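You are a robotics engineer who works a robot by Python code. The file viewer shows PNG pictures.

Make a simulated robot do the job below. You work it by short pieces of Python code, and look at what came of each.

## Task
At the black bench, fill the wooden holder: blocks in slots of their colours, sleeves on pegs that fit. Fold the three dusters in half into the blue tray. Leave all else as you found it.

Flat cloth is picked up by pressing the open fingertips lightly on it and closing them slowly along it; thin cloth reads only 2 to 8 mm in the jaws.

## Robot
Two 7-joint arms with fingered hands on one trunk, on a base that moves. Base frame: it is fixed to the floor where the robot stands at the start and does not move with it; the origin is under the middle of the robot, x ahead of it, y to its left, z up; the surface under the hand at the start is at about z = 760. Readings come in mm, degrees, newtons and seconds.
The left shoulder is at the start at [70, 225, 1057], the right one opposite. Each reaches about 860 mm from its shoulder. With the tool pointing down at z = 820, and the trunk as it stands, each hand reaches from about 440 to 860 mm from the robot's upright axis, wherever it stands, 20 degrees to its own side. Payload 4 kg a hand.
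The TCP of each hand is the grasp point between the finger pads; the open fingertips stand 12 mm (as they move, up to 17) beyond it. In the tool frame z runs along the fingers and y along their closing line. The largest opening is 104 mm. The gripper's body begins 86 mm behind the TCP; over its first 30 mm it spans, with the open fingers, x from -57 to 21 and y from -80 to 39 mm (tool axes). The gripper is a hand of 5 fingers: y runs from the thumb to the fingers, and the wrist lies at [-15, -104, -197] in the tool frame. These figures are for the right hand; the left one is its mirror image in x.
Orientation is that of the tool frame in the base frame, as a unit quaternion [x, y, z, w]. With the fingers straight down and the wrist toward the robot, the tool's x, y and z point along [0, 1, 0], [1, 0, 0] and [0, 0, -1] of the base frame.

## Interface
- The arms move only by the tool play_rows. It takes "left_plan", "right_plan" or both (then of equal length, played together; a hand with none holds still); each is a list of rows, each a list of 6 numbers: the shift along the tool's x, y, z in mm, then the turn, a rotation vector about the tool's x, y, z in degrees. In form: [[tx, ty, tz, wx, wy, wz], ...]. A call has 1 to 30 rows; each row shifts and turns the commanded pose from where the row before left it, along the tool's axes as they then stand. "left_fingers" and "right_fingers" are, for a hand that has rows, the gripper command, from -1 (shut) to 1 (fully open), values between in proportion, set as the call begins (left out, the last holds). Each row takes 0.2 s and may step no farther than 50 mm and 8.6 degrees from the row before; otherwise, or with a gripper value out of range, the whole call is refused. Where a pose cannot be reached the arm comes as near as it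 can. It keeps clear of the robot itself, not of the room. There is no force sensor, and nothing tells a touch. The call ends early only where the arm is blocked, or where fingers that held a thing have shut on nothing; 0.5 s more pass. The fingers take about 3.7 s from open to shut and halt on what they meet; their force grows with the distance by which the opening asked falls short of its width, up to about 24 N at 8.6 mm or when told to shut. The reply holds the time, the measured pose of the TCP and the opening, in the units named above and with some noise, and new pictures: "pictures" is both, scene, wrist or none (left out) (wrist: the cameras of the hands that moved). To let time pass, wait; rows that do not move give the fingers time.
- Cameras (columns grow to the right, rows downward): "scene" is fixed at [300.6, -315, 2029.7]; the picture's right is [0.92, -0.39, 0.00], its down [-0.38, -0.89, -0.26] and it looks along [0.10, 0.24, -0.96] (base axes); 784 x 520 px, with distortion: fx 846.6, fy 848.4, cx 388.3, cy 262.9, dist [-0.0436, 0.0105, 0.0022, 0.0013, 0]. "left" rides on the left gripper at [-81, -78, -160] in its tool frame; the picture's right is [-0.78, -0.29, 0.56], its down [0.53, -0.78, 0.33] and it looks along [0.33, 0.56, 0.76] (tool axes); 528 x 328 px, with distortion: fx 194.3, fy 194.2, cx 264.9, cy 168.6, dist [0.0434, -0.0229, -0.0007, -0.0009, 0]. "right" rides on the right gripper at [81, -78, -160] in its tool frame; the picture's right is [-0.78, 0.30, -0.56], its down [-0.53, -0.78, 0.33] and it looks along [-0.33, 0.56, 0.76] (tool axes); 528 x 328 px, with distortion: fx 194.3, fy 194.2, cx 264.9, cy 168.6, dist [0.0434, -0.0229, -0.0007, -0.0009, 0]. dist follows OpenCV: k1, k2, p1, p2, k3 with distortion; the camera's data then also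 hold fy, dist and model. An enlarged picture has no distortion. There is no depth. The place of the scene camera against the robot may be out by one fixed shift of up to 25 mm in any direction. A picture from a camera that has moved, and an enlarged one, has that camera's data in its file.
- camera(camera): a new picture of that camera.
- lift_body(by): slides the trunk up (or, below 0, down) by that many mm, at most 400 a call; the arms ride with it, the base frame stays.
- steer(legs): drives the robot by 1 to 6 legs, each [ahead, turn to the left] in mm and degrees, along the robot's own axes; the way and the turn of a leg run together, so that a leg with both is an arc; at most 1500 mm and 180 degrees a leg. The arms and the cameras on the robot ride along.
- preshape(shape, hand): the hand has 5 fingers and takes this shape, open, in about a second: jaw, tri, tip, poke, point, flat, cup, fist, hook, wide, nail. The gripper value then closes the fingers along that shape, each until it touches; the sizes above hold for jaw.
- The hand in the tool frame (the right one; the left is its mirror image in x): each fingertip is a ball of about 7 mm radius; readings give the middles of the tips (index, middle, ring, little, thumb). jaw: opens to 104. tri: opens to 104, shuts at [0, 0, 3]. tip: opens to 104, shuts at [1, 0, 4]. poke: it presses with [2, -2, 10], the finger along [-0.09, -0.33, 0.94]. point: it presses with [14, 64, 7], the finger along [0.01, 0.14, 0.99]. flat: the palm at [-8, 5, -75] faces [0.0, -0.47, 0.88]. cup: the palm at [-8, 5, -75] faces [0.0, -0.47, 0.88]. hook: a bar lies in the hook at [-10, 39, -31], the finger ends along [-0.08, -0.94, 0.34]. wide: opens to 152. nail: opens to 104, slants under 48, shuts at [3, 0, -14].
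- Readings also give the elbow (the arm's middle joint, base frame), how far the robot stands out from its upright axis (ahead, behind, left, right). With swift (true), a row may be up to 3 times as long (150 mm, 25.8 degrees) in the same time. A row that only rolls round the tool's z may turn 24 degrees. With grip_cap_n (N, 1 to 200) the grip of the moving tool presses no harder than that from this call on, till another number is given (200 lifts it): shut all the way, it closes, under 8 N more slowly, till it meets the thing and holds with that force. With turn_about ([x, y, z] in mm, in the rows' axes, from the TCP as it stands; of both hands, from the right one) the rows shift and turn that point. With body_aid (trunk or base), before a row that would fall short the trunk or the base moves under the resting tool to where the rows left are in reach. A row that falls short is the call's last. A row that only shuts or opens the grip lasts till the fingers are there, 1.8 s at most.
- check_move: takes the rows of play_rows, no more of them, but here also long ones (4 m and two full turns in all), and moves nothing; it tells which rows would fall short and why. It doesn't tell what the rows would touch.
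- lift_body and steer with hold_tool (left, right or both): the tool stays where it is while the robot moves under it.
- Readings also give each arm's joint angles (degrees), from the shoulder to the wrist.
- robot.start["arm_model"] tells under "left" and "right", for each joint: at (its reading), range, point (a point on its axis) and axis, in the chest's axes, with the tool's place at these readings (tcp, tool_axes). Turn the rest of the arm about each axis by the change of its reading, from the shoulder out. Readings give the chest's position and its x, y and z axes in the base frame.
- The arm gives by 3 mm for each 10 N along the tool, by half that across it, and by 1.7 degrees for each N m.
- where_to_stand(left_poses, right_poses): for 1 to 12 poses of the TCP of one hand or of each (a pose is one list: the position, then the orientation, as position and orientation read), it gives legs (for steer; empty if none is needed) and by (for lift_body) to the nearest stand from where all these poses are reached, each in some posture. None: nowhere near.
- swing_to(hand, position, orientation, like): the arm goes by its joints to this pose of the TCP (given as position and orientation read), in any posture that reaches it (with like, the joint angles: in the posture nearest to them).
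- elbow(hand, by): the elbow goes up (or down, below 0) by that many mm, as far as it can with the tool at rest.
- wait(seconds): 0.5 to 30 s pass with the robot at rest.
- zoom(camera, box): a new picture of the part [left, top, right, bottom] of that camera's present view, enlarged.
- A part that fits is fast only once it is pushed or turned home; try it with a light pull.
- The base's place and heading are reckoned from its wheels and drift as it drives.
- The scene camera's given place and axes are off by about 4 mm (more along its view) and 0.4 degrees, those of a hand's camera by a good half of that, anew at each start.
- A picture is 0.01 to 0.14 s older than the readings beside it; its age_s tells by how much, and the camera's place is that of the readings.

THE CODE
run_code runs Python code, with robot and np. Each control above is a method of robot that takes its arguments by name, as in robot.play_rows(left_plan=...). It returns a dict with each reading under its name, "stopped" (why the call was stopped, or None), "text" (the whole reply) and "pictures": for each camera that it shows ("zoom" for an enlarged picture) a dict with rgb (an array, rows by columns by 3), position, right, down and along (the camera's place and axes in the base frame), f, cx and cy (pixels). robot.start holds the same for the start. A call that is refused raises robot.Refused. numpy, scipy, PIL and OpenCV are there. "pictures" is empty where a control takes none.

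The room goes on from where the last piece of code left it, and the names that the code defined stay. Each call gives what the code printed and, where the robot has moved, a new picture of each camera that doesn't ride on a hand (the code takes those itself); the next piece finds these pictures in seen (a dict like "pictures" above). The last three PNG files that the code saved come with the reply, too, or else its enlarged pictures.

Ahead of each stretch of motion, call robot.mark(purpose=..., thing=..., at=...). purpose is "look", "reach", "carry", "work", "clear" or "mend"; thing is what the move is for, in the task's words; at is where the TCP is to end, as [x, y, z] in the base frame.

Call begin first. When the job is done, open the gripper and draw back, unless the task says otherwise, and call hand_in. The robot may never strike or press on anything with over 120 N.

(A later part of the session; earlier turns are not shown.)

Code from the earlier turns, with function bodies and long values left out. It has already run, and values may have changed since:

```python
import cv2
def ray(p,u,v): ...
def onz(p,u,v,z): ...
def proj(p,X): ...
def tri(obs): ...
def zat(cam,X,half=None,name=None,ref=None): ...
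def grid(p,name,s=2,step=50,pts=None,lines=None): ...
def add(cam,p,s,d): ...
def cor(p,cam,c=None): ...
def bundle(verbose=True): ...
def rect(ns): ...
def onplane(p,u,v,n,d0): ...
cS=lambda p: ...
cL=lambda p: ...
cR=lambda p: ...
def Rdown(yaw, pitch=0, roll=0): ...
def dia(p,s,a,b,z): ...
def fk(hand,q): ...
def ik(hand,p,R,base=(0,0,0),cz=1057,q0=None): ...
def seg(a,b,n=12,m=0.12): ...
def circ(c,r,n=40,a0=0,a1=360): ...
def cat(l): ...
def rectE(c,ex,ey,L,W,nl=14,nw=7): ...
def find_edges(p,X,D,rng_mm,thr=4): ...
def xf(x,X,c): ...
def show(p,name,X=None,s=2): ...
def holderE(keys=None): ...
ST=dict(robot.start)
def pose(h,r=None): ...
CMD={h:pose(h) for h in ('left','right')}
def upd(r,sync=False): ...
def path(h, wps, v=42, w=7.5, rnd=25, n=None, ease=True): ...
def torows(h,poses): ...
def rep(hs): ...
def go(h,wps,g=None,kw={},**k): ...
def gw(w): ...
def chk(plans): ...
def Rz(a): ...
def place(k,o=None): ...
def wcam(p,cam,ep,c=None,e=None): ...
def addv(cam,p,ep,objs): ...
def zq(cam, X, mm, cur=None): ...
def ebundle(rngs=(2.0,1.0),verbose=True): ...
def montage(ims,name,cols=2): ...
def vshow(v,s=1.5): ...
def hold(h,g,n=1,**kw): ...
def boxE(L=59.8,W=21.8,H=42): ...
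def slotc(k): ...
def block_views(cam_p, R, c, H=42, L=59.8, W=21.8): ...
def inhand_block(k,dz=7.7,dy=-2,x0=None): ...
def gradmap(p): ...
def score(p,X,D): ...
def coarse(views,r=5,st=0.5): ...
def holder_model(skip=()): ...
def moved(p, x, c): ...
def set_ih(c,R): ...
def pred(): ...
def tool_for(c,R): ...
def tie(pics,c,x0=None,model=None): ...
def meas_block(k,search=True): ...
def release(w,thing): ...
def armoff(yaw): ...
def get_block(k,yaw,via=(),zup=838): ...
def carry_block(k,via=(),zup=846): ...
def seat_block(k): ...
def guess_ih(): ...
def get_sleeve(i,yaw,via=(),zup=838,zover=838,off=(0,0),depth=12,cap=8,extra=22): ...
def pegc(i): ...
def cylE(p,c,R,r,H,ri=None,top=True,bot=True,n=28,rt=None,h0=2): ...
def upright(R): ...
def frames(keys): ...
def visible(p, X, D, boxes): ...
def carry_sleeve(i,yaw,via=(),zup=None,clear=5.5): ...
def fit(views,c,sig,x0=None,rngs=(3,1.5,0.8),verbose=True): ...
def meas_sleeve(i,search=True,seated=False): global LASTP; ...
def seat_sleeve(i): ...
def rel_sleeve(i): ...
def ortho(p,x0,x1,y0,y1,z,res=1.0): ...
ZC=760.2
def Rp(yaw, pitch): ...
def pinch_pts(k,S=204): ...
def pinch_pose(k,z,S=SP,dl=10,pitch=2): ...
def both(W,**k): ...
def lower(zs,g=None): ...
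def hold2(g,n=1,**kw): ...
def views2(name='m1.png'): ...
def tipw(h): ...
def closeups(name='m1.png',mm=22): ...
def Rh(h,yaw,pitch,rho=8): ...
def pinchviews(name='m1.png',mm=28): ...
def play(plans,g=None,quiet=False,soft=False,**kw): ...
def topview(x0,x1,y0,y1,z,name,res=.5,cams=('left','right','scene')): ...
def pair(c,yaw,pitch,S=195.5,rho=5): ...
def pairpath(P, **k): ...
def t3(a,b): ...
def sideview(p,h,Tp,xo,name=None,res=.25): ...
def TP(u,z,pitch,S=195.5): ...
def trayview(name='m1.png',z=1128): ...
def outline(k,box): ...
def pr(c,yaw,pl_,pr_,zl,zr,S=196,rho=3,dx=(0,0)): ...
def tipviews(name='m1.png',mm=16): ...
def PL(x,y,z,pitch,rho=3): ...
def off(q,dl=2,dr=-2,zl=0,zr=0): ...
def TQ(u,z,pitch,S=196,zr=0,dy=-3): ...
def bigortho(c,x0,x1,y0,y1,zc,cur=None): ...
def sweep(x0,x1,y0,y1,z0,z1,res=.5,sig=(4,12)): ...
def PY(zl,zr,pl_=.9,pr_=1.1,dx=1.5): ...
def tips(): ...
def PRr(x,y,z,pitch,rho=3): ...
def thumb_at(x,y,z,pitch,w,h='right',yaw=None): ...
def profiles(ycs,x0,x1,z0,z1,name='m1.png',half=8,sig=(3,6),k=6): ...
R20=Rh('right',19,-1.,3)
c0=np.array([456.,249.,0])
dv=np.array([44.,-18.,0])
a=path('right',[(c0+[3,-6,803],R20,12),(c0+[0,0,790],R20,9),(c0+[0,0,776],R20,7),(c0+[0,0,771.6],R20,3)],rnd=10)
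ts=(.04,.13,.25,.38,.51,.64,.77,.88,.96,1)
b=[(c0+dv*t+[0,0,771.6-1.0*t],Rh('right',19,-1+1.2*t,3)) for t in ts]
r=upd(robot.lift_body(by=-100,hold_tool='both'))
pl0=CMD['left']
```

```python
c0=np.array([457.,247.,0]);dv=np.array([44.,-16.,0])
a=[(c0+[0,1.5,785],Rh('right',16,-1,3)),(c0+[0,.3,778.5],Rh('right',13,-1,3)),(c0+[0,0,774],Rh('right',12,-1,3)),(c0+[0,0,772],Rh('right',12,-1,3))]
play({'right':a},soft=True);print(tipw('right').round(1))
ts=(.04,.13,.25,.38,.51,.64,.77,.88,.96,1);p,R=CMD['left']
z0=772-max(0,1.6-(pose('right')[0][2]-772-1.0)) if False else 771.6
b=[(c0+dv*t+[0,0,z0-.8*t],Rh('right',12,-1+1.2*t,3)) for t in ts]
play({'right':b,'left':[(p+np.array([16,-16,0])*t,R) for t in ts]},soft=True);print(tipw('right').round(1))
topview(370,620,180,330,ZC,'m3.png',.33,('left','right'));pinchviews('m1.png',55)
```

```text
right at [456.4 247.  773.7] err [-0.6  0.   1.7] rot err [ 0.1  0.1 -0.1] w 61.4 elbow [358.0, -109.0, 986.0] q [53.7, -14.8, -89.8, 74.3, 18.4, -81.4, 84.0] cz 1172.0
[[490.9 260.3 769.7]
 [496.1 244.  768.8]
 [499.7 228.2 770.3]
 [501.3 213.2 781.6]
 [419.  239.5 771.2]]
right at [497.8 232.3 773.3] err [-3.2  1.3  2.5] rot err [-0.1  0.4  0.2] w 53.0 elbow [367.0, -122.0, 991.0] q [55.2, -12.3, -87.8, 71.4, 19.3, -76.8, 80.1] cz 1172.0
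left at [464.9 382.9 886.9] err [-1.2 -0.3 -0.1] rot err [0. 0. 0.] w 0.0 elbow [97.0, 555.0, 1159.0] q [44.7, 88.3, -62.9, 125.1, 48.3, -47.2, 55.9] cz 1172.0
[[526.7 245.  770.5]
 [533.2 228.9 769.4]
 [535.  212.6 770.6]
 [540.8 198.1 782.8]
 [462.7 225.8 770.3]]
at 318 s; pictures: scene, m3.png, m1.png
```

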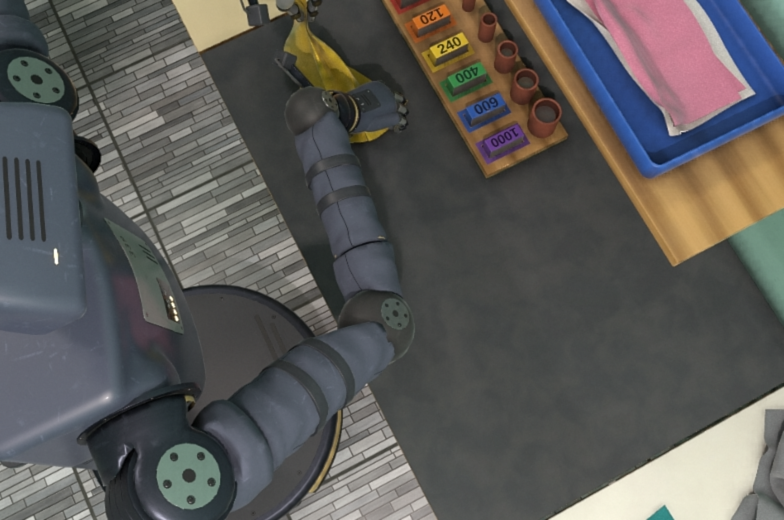

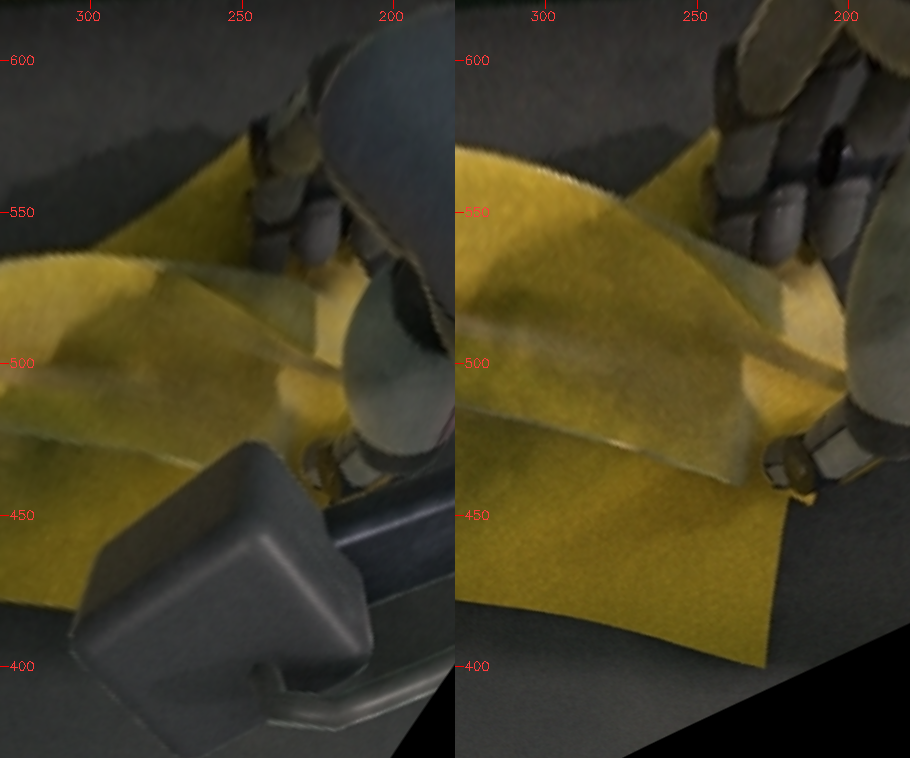

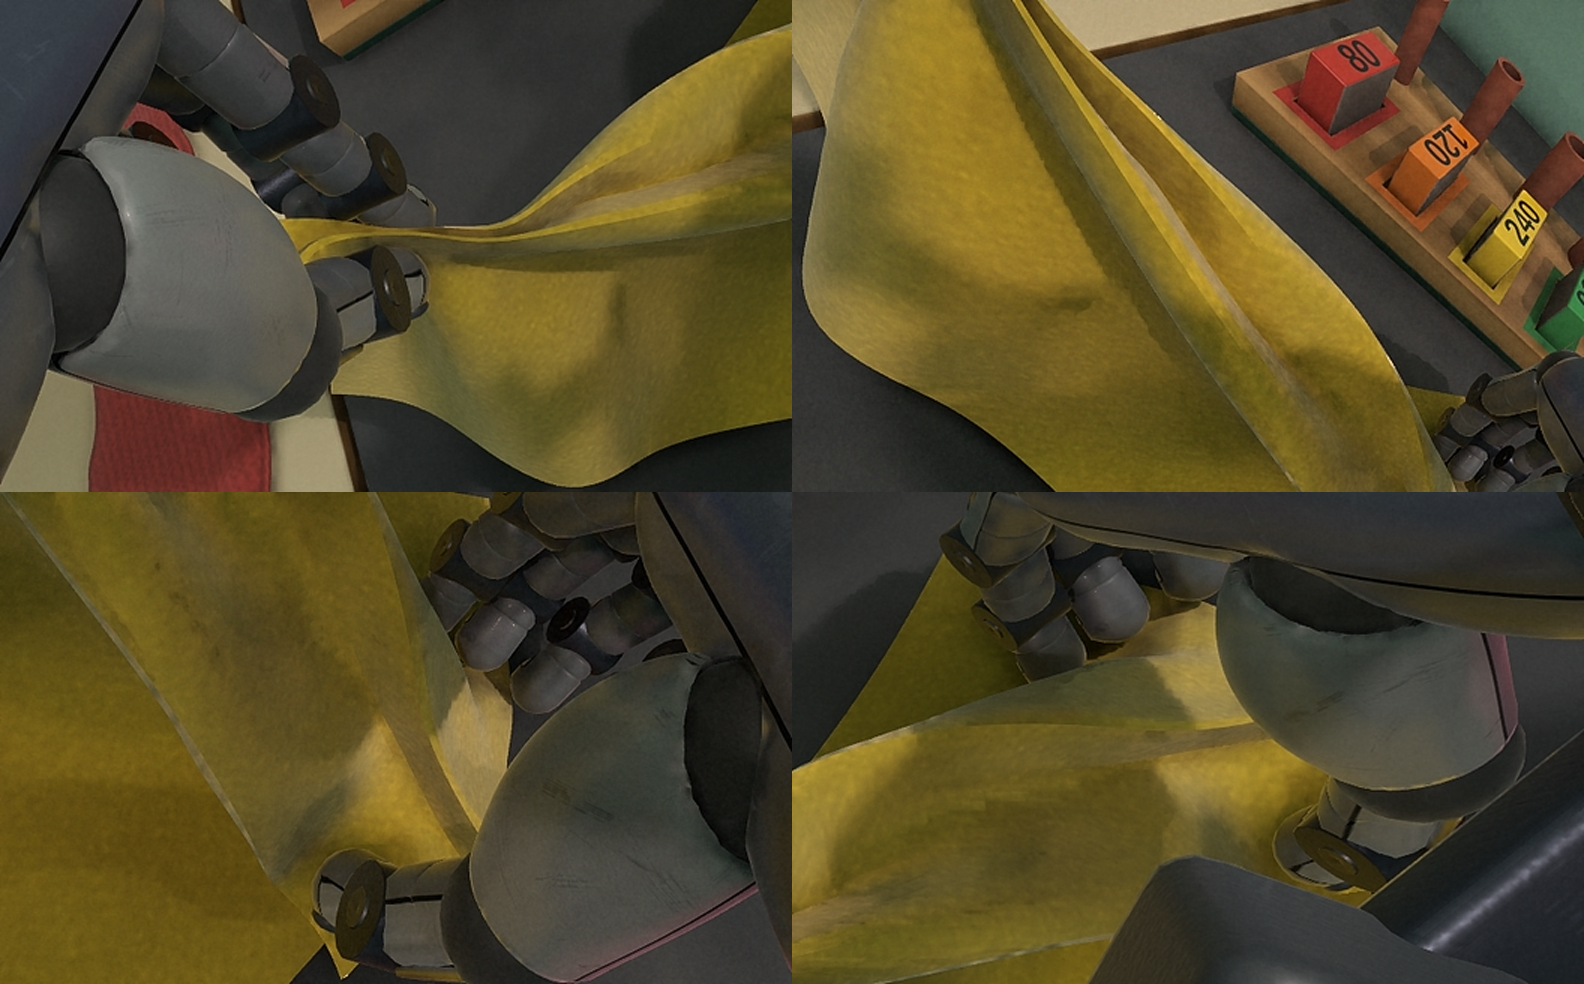

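```python
def PR2(x,y,z,pitch,yaw=8): return (np.array([x,y,z],float),Rh('right',yaw,pitch,3))
play({'right':[PR2(499,232,778,-1,11),PR2(496,235,786,-2,9),PR2(491,239,788,-1,7),PR2(489,241,782,.5,6),PR2(489,241,775,1.2,6),PR2(489,241,771.5,1.4,6)]},gw(65),soft=True);print(tipw('right').round(1))
play({'right':[PR2(489-23*t,241-2*t,770.4-.6*t,1.4+.9*t,6) for t in(.03,.12,.25,.39,.53,.67,.8,.92,1)]},1,soft=True);print(tipw('right').round(1))
robot.camera(camera='left');tips()
topview(340,620,180,330,ZC,'m3.png',.33,('left','right','scene'));pinchviews('m1.png',60)
```

```text
right at [488.1 241.2 773. ] err [-0.9  0.2  1.5] rot err [ 0.1  0.2 -0.1] w 63.5 elbow [360.0, -105.0, 989.0] q [54.5, -15.6, -89.2, 69.8, 16.4, -81.5, 87.4] cz 1170.4
[[526.2 251.4 769.7]
 [528.4 234.2 769.3]
 [530.4 218.2 770.6]
 [534.3 201.7 783.5]
 [447.4 238.  769.2]]
right at [467.7 238.8 771.9] err [ 1.7 -0.2  2.1] rot err [ 0.1  0.5 -0.2] w 99.9 elbow [355.0, -108.0, 982.0] q [53.0, -15.0, -90.3, 73.9, 14.3, -84.5, 89.6] cz 1170.3
[[525.9 250.7 771.4]
 [528.2 233.9 769.1]
 [529.1 218.  771.5]
 [528.5 200.6 789.8]
 [412.3 232.8 767.5]]
left fingertips at the last pose, as now bent (base frame): [[469.0, 377.0, 883.0], [472.0, 395.0, 884.0], [462.0, 411.0, 885.0], [463.0, 427.0, 896.0], [456.0, 384.0, 883.0]]
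right fingertips at the last pose, as now bent (base frame): [[524.0, 251.0, 769.0], [525.0, 234.0, 767.0], [527.0, 218.0, 770.0], [526.0, 201.0, 788.0], [410.0, 233.0, 764.0]]
at 322 s; pictures: scene, m3.png, m1.png
```

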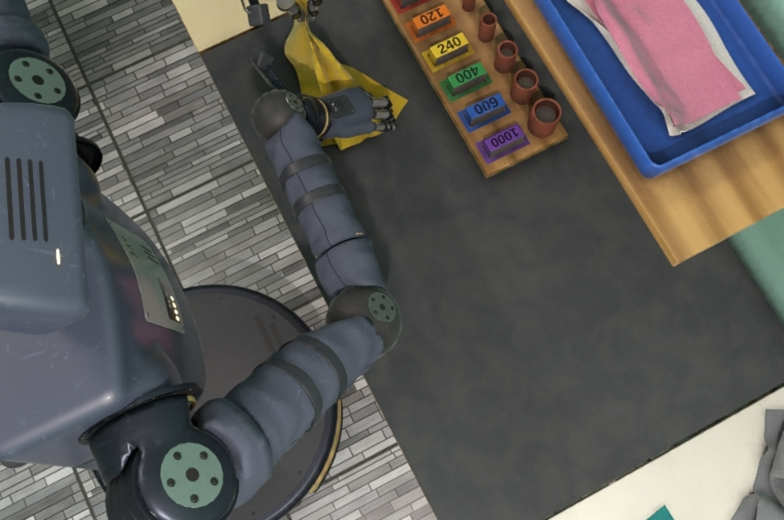

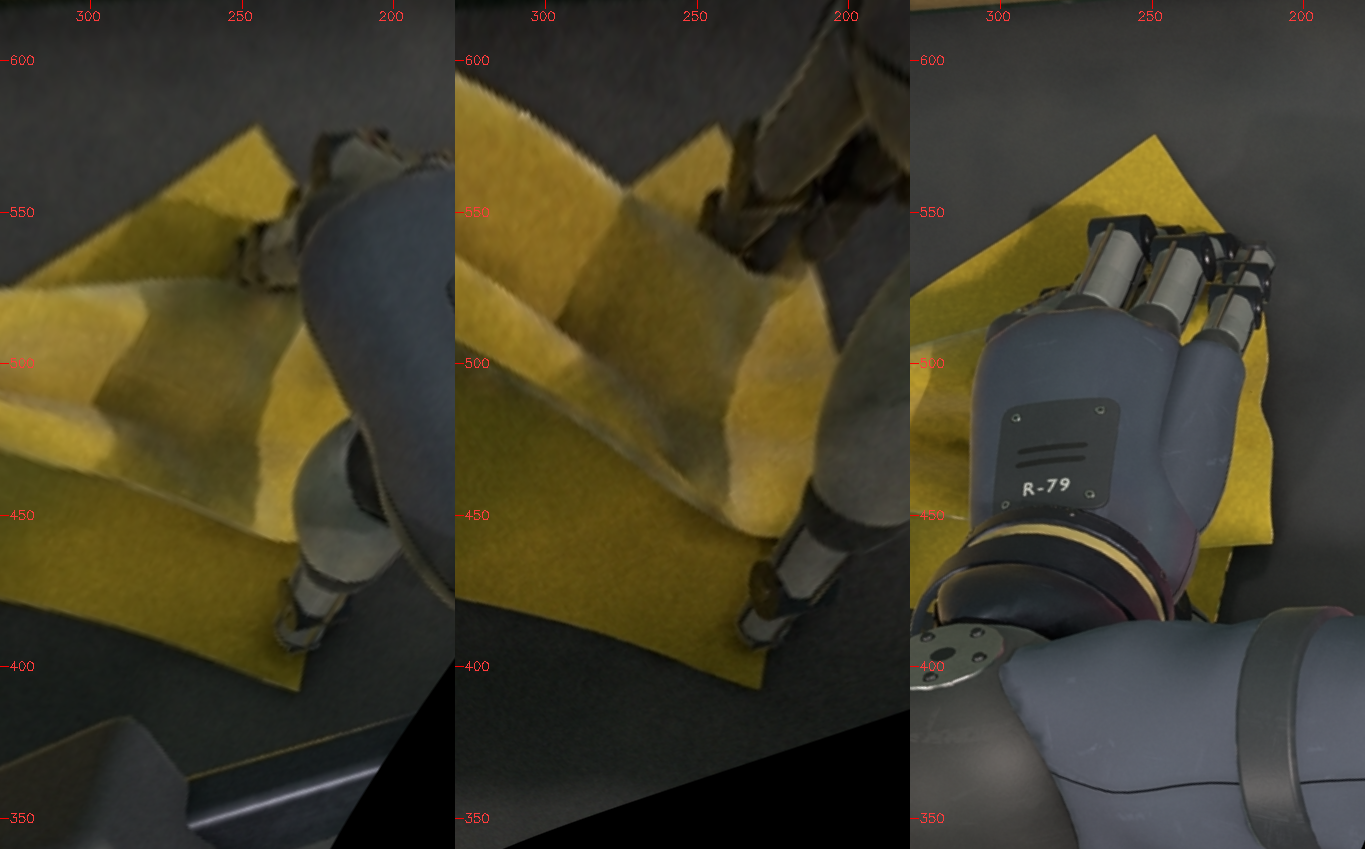

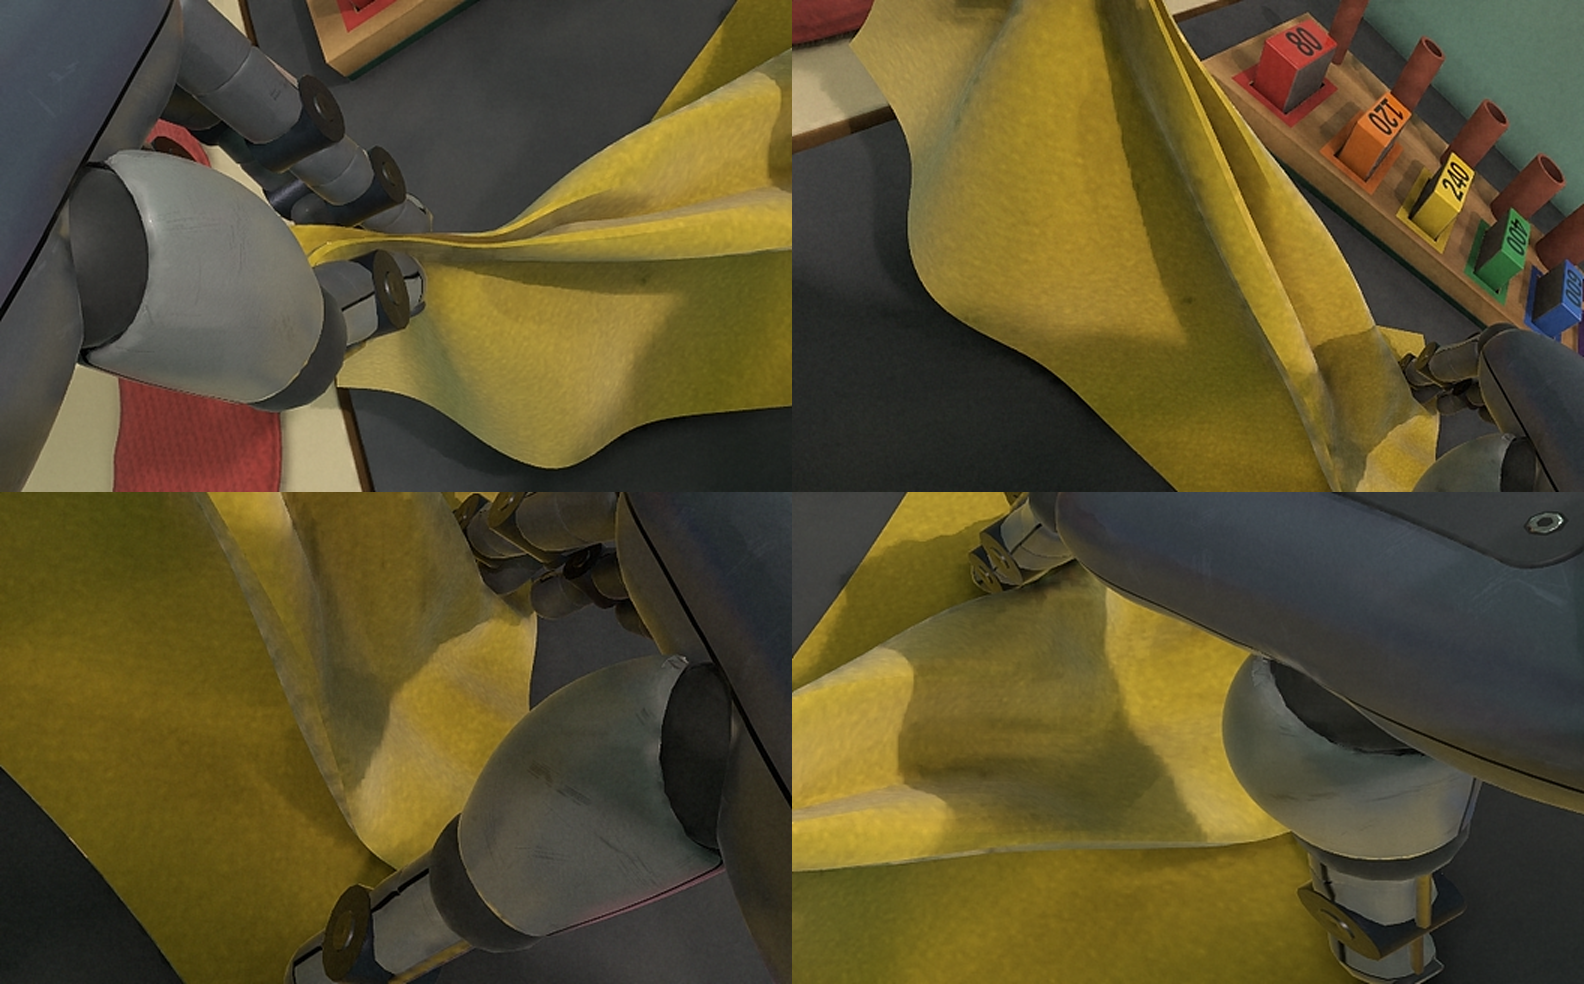

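```python
a=[PR2(468,238,777,1,7),PR2(468,237,788,-2,8),PR2(468,236,798,-5,9),PR2(467,235,803,-8,10),PR2(466,234.5,804,-8,10),PR2(466,234.5,803,-8,10),PR2(466,234.5,800,-8,10),PR2(466,234.5,797,-8,10),PR2(466,234.5,794,-8,10),PR2(466,234.5,790,-8,10),PR2(466,234.5,784,-8,10),PR2(466,234.5,779,-8,10),PR2(466,234.5,776,-8,10)]
chk({'right':a})
play({'right':a[:3]},soft=True,quiet=True)
play({'right':a[3:]},gw(52),soft=True);print(tipw('right').round(1))
ts=(.03,.1,.2,.31,.43,.55,.67,.78,.88,.96,1);p,R=CMD['left']
b=[PR2(466+52*t,234.5-7*t,775.8,-8,10+5*t) for t in ts]
play({'right':b,'left':[(p+np.array([10,-11,-8])*t,R) for t in ts]},soft=True);print(tipw('right').round(1))
topview(360,640,180,330,ZC,'m3.png',.33,('left','right','scene'));pinchviews('m1.png',55)
```

```text
every row is in reach
right fingertips at the last pose, as now bent (base frame): [[521.0, 250.0, 764.0], [524.0, 233.0, 763.0], [527.0, 218.0, 766.0], [531.0, 201.0, 784.0], [410.0, 225.0, 780.0]]
right at [466.6 234.4 776.7] err [ 0.6 -0.1  0.7] rot err [ 0.1  0.1 -0.1] w 51.7 elbow [371.0, -113.0, 1001.0] q [57.4, -13.9, -88.4, 72.0, 28.8, -81.2, 82.3] cz 1171.1
[[496.7 245.8 768.3]
 [499.4 229.2 768.1]
 [503.2 213.5 770.9]
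 [509.7 197.8 781.7]
 [432.5 228.9 779.3]]
right at [516.2 228.4 777.4] err [-1.8  0.9  1.6] rot err [ 0.1 -0.3 -0.2] w 51.9 elbow [380.0, -118.0, 1011.9] q [59.7, -13.0, -85.9, 64.6, 32.1, -73.4, 71.3] cz 1171.0
left at [475.9 372.5 878.4] err [-0.2  0.3 -0.6] rot err [0. 0. 0.] w 0.0 elbow [112.0, 553.0, 1144.0] q [44.7, 84.8, -62.7, 123.9, 46.3, -49.3, 56.9] cz 1171.0
[[545.9 242.6 769.6]
 [550.2 225.3 768.6]
 [554.4 210.7 771.9]
 [562.2 195.6 782.7]
 [482.6 220.  779.8]]
at 328 s; pictures: scene, m3.png, m1.png
```

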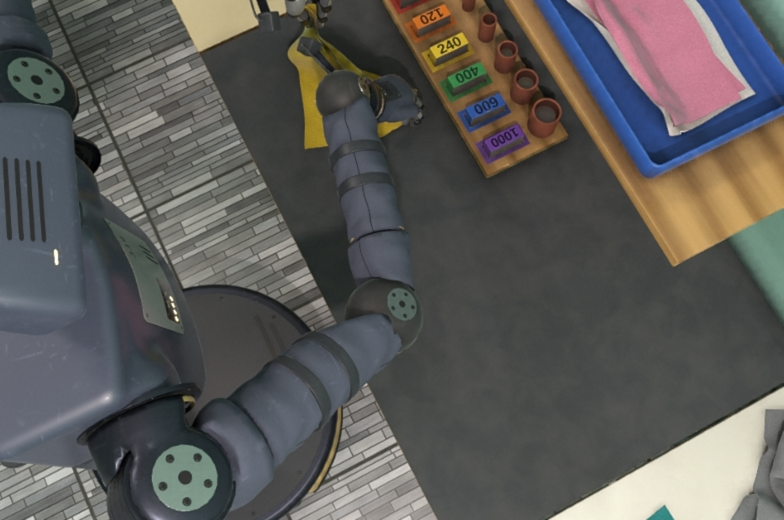

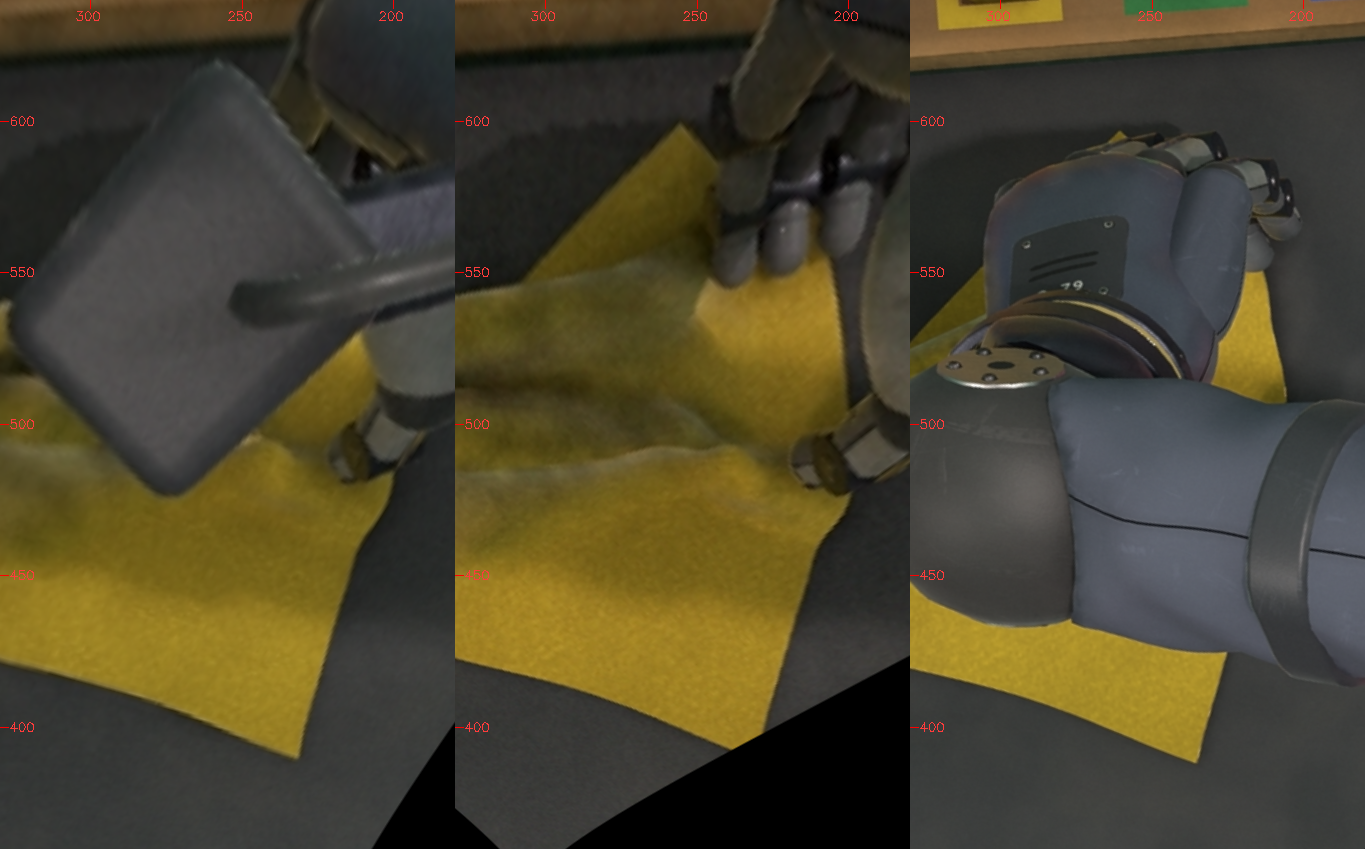

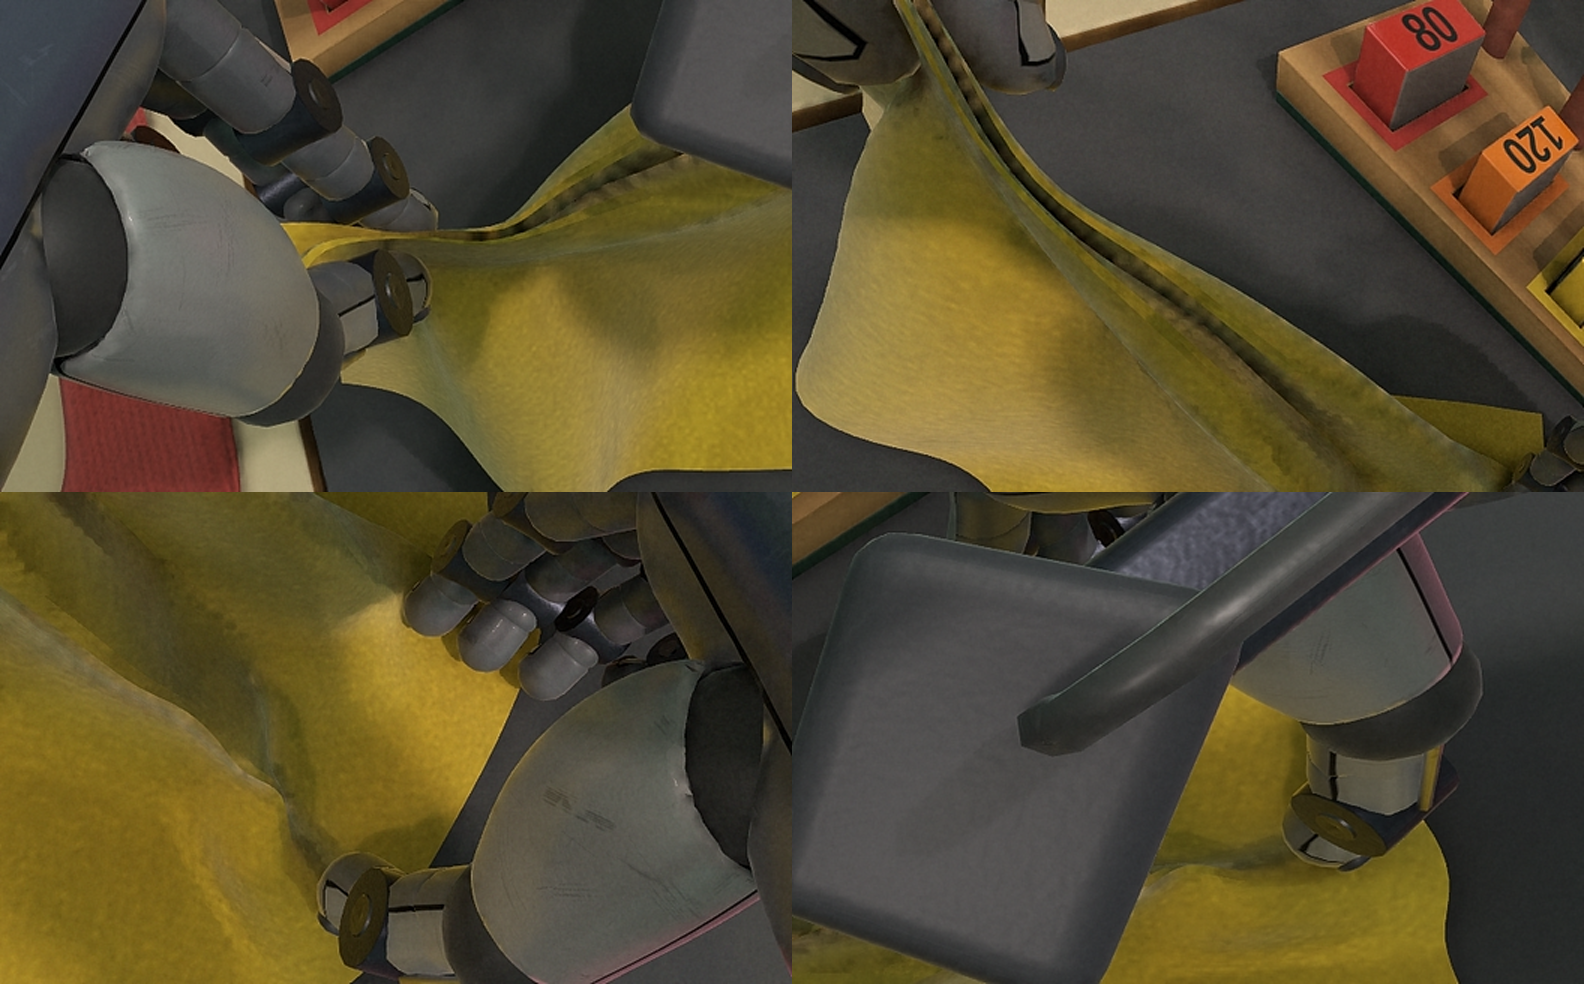

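```python
robot.mark(purpose='reach',thing='yellow duster',at=[503,235,771])
a=[PR2(518,227.5,781,-7.5,15),PR2(516,228,790,-5,13),PR2(511,231,796,-2,9),PR2(506,234,797,0,5),PR2(503,235,794,1,2)]
chk({'right':a+[PR2(503,235,771,1.1,2)]})
play({'right':a},gw(46),soft=True);print(tipw('right').round(1))
topview(360,640,180,330,ZC,'m3.png',.33,('left','right','scene'));pinchviews('m1.png',55)
```

```text
every row is in reach
right fingertips at the last pose, as now bent (base frame): [[535.0, 242.0, 767.0], [536.0, 225.0, 766.0], [536.0, 209.0, 769.0], [539.0, 192.0, 780.0], [468.0, 234.0, 767.0]]
right at [502.1 235.4 793.3] err [-0.9  0.4 -0.7] rot err [-0.   0.1 -0.1] w 45.4 elbow [372.0, -103.0, 1009.0] q [58.7, -15.8, -89.6, 69.6, 20.7, -84.0, 90.7] cz 1171.5
[[531.7 242.5 789.7]
 [532.6 225.7 789.3]
 [534.3 208.7 792.2]
 [536.3 192.8 803.5]
 [471.  234.2 789.4]]
at 330 s; pictures: scene, m3.png, m1.png
```

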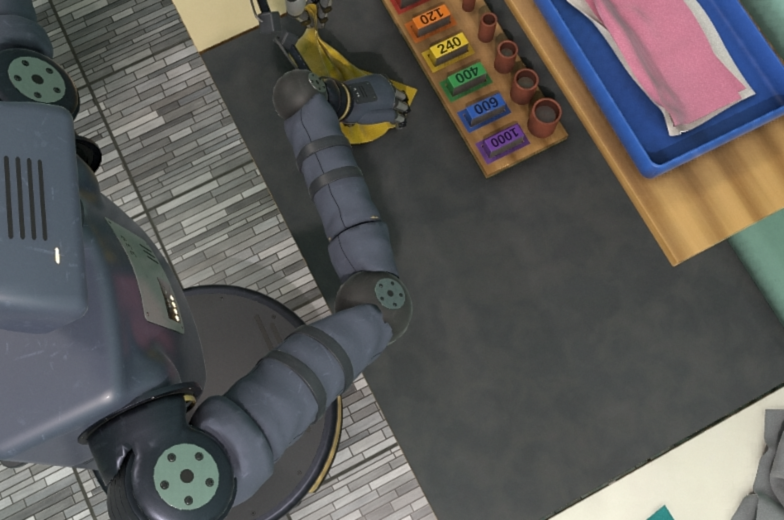

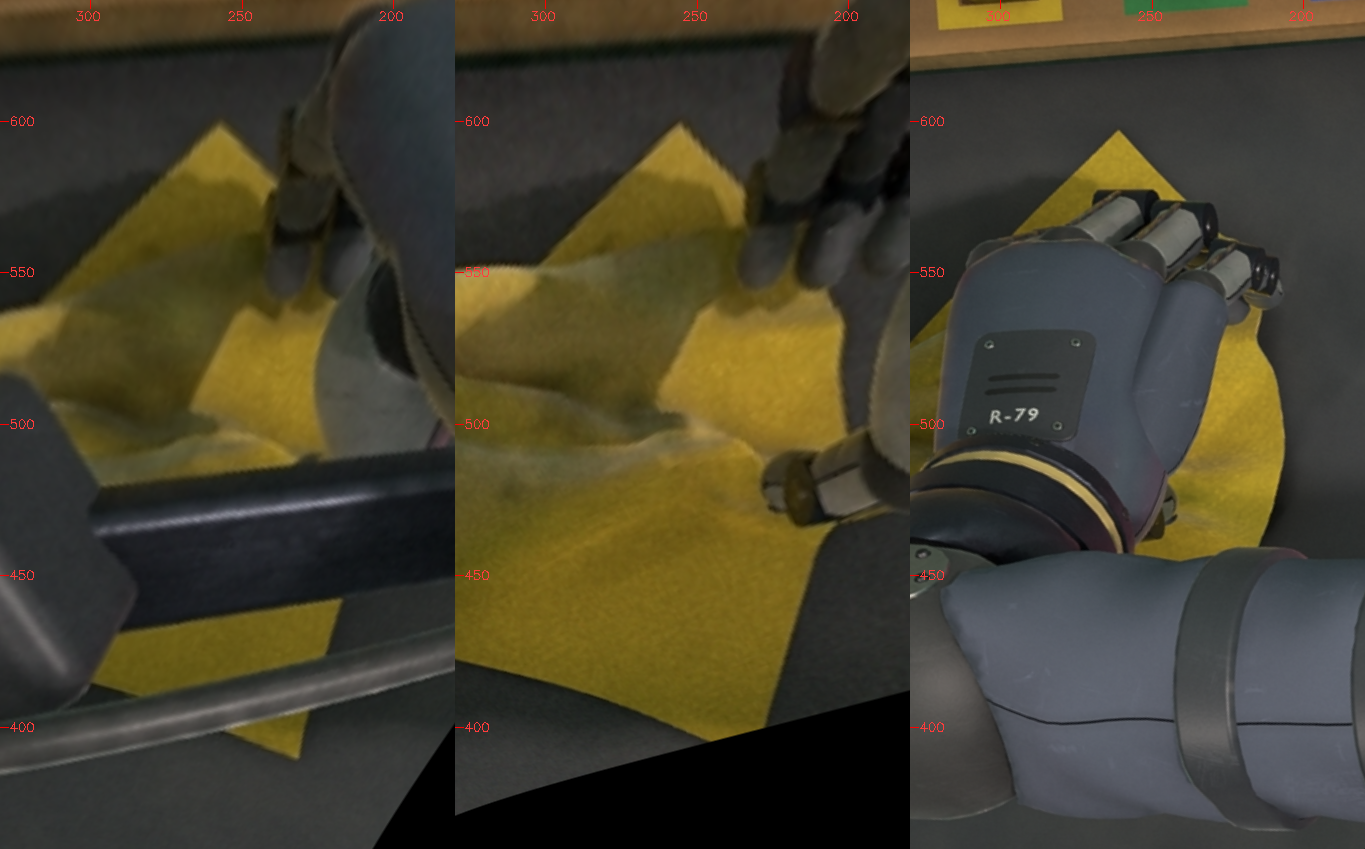

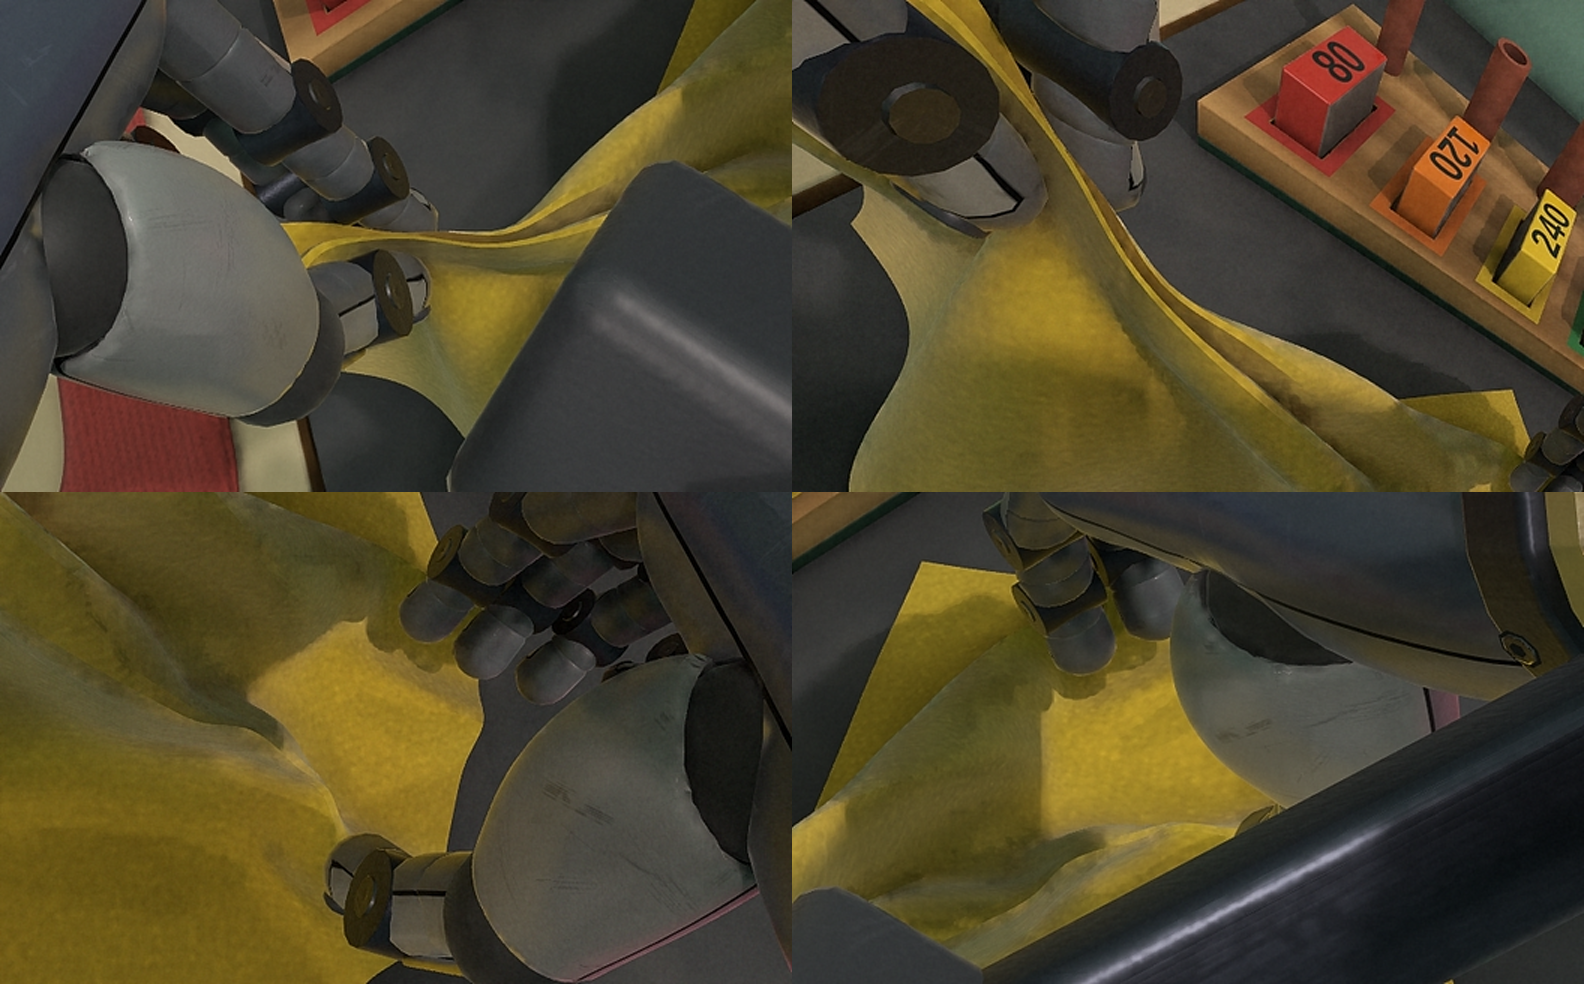

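```python
p,R=CMD['left'];ts=(.3,.6,.85,1,1)
play({'right':[PR2(503.5,234.5,z,1.1,2) for z in(788,781,776,772.8,771.2)],'left':[(p+np.array([6,0,-5])*t,R) for t in ts]},{'right':gw(55),'left':-1},soft=True);print(tipw('right').round(1))
topview(360,640,180,330,ZC,'m3.png',.33,('left','right','scene'));pinchviews('m1.png',45)
```

```text
right at [503.3 234.  772.4] err [-0.2 -0.5  1.2] rot err [-0.   0.2 -0.1] w 55.1 elbow [366.0, -102.0, 1001.0] q [56.8, -16.0, -90.7, 67.0, 19.1, -81.4, 90.9] cz 1171.6
left at [481.8 371.8 873.3] err [-0.3 -0.4 -0.7] rot err [0. 0. 0.] w 0.0 elbow [117.0, 552.0, 1139.0] q [44.5, 83.4, -62.8, 122.6, 45.7, -49.3, 56.8] cz 1171.6
[[538.8 241.9 769. ]
 [538.3 223.9 768.8]
 [539.6 206.9 772. ]
 [540.8 191.7 782.6]
 [467.6 232.6 768.9]]
at 331 s; pictures: scene, m3.png, m1.png
```

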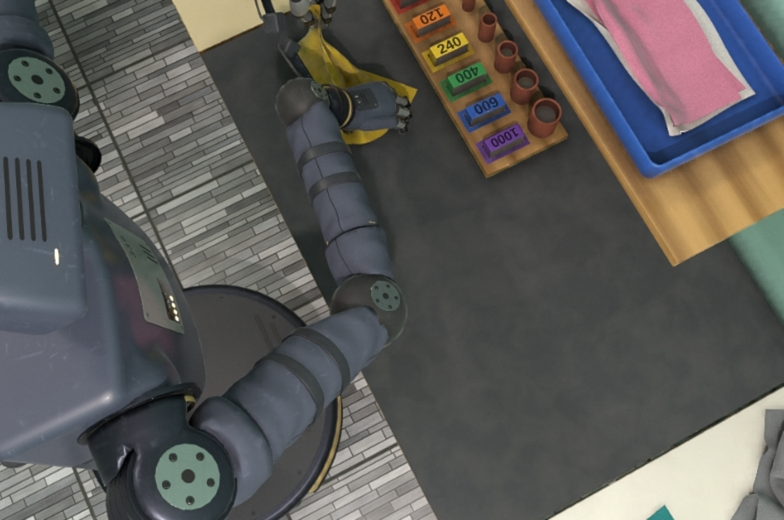

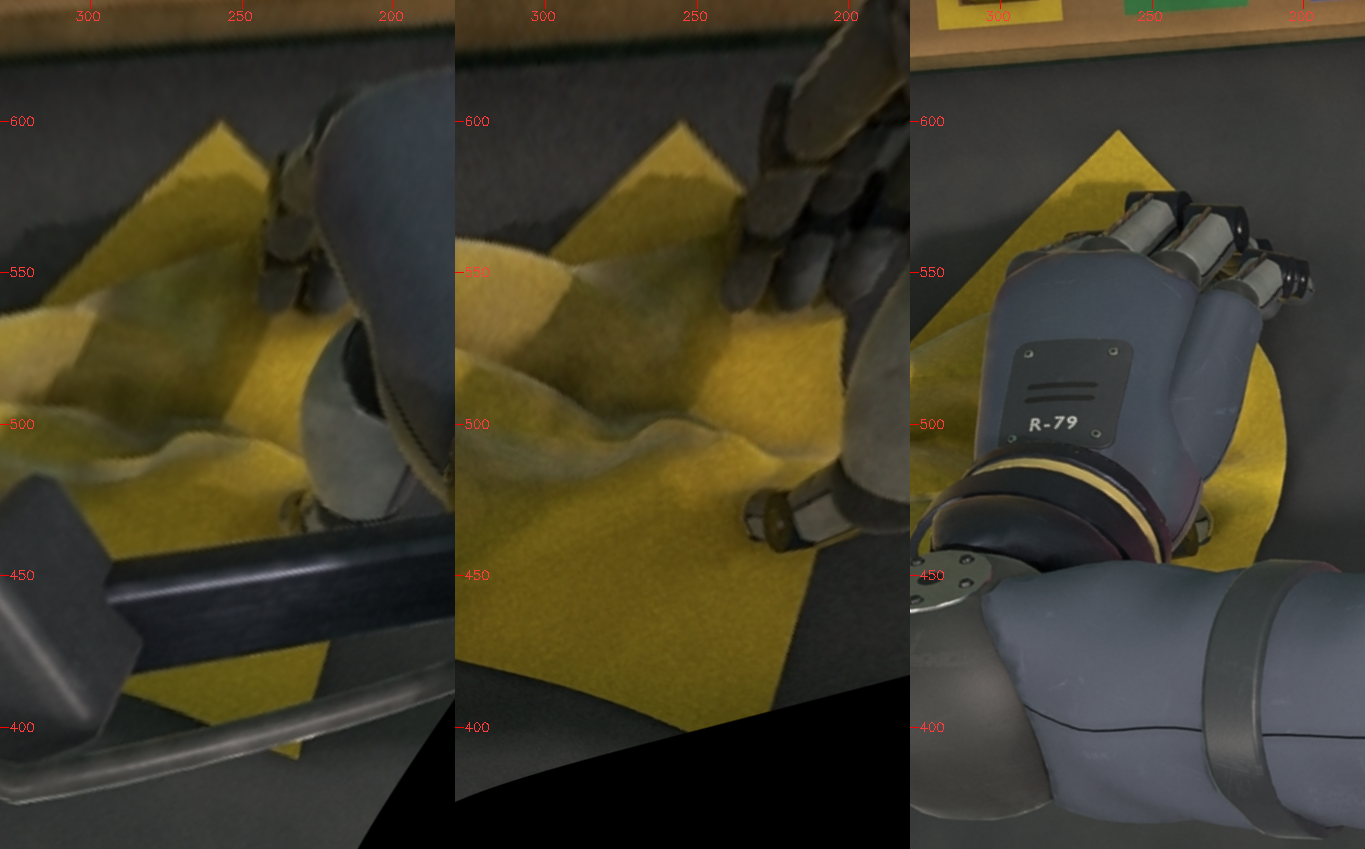

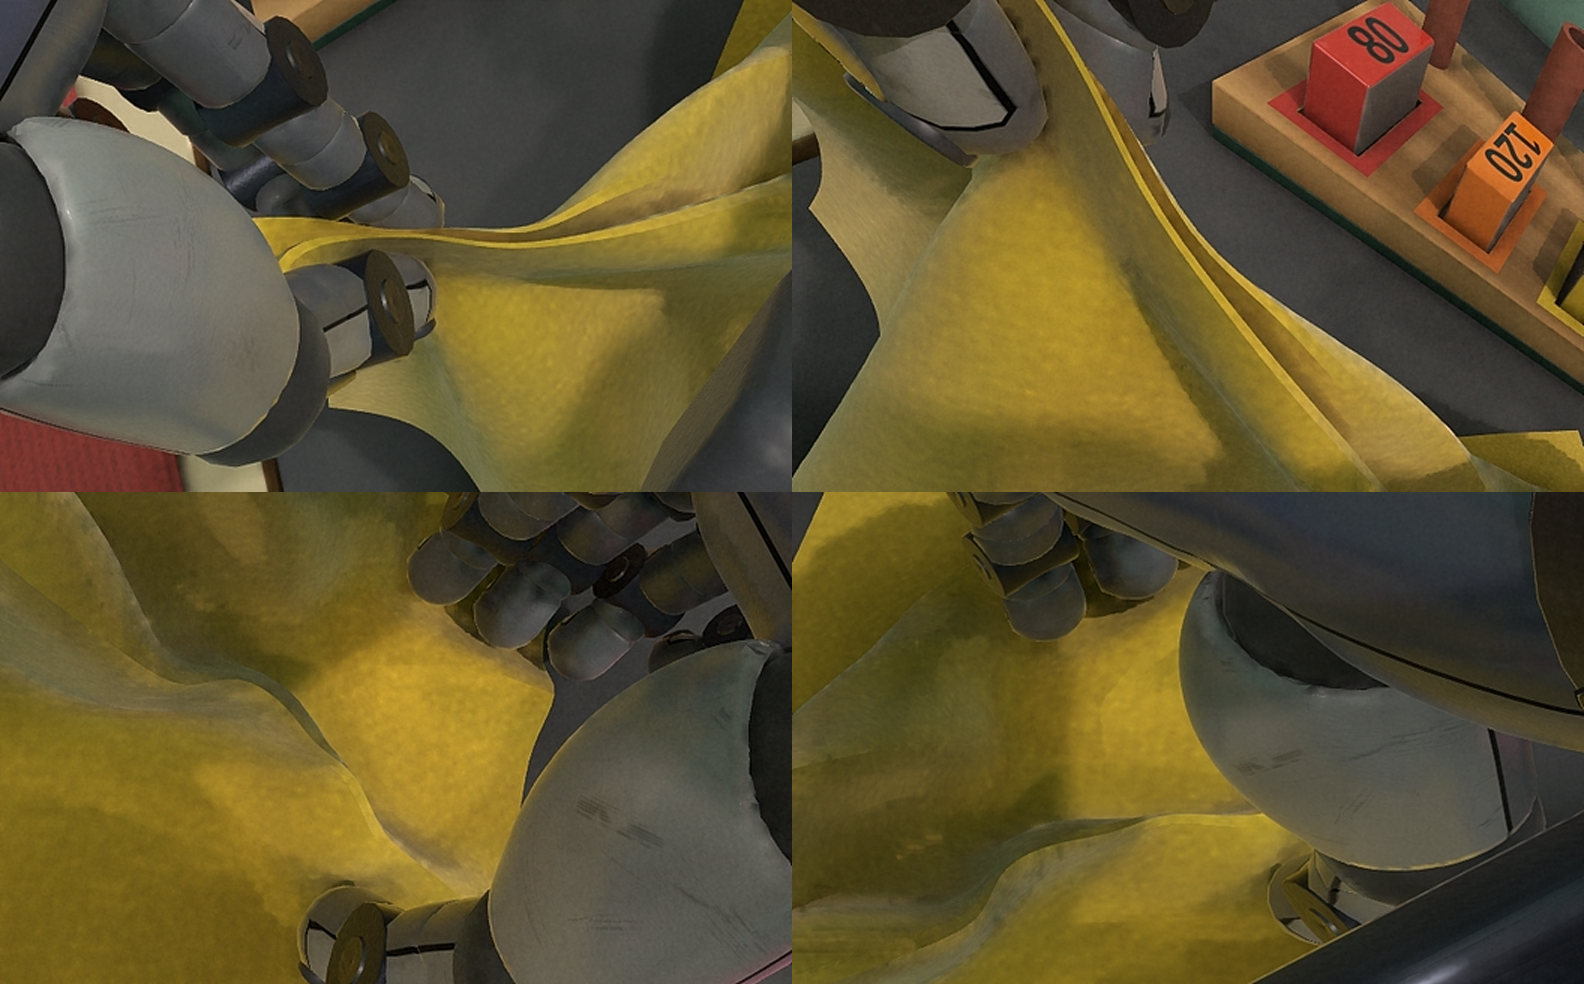

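```python
play({'right':[PR2(503,234.5,776,2,2),PR2(501,234.5,783,3,2),PR2(497,234.5,785,3,2),PR2(495,234.5,784,2,2)]},gw(42),soft=True,quiet=True)
play({'right':[PR2(495,234.5,z,1.0,2) for z in(779,774.5,772,770.9)]},gw(48),soft=True);print(tipw('right').round(1))
topview(360,640,180,330,ZC,'m3.png',.33,('left','right','scene'));pinchviews('m1.png',40)
```

```text
right at [494.7 234.6 772.5] err [-0.3  0.1  1.6] rot err [-0.1  0.1  0. ] w 47.5 elbow [365.0, -102.0, 1001.0] q [56.9, -16.0, -91.4, 68.3, 19.5, -82.4, 91.8] cz 1171.3
[[524.2 242.1 769.3]
 [526.5 224.7 769. ]
 [526.9 208.1 771.7]
 [528.9 193.6 783.4]
 [463.  232.7 769.1]]
at 333 s; pictures: scene, m3.png, m1.png
```

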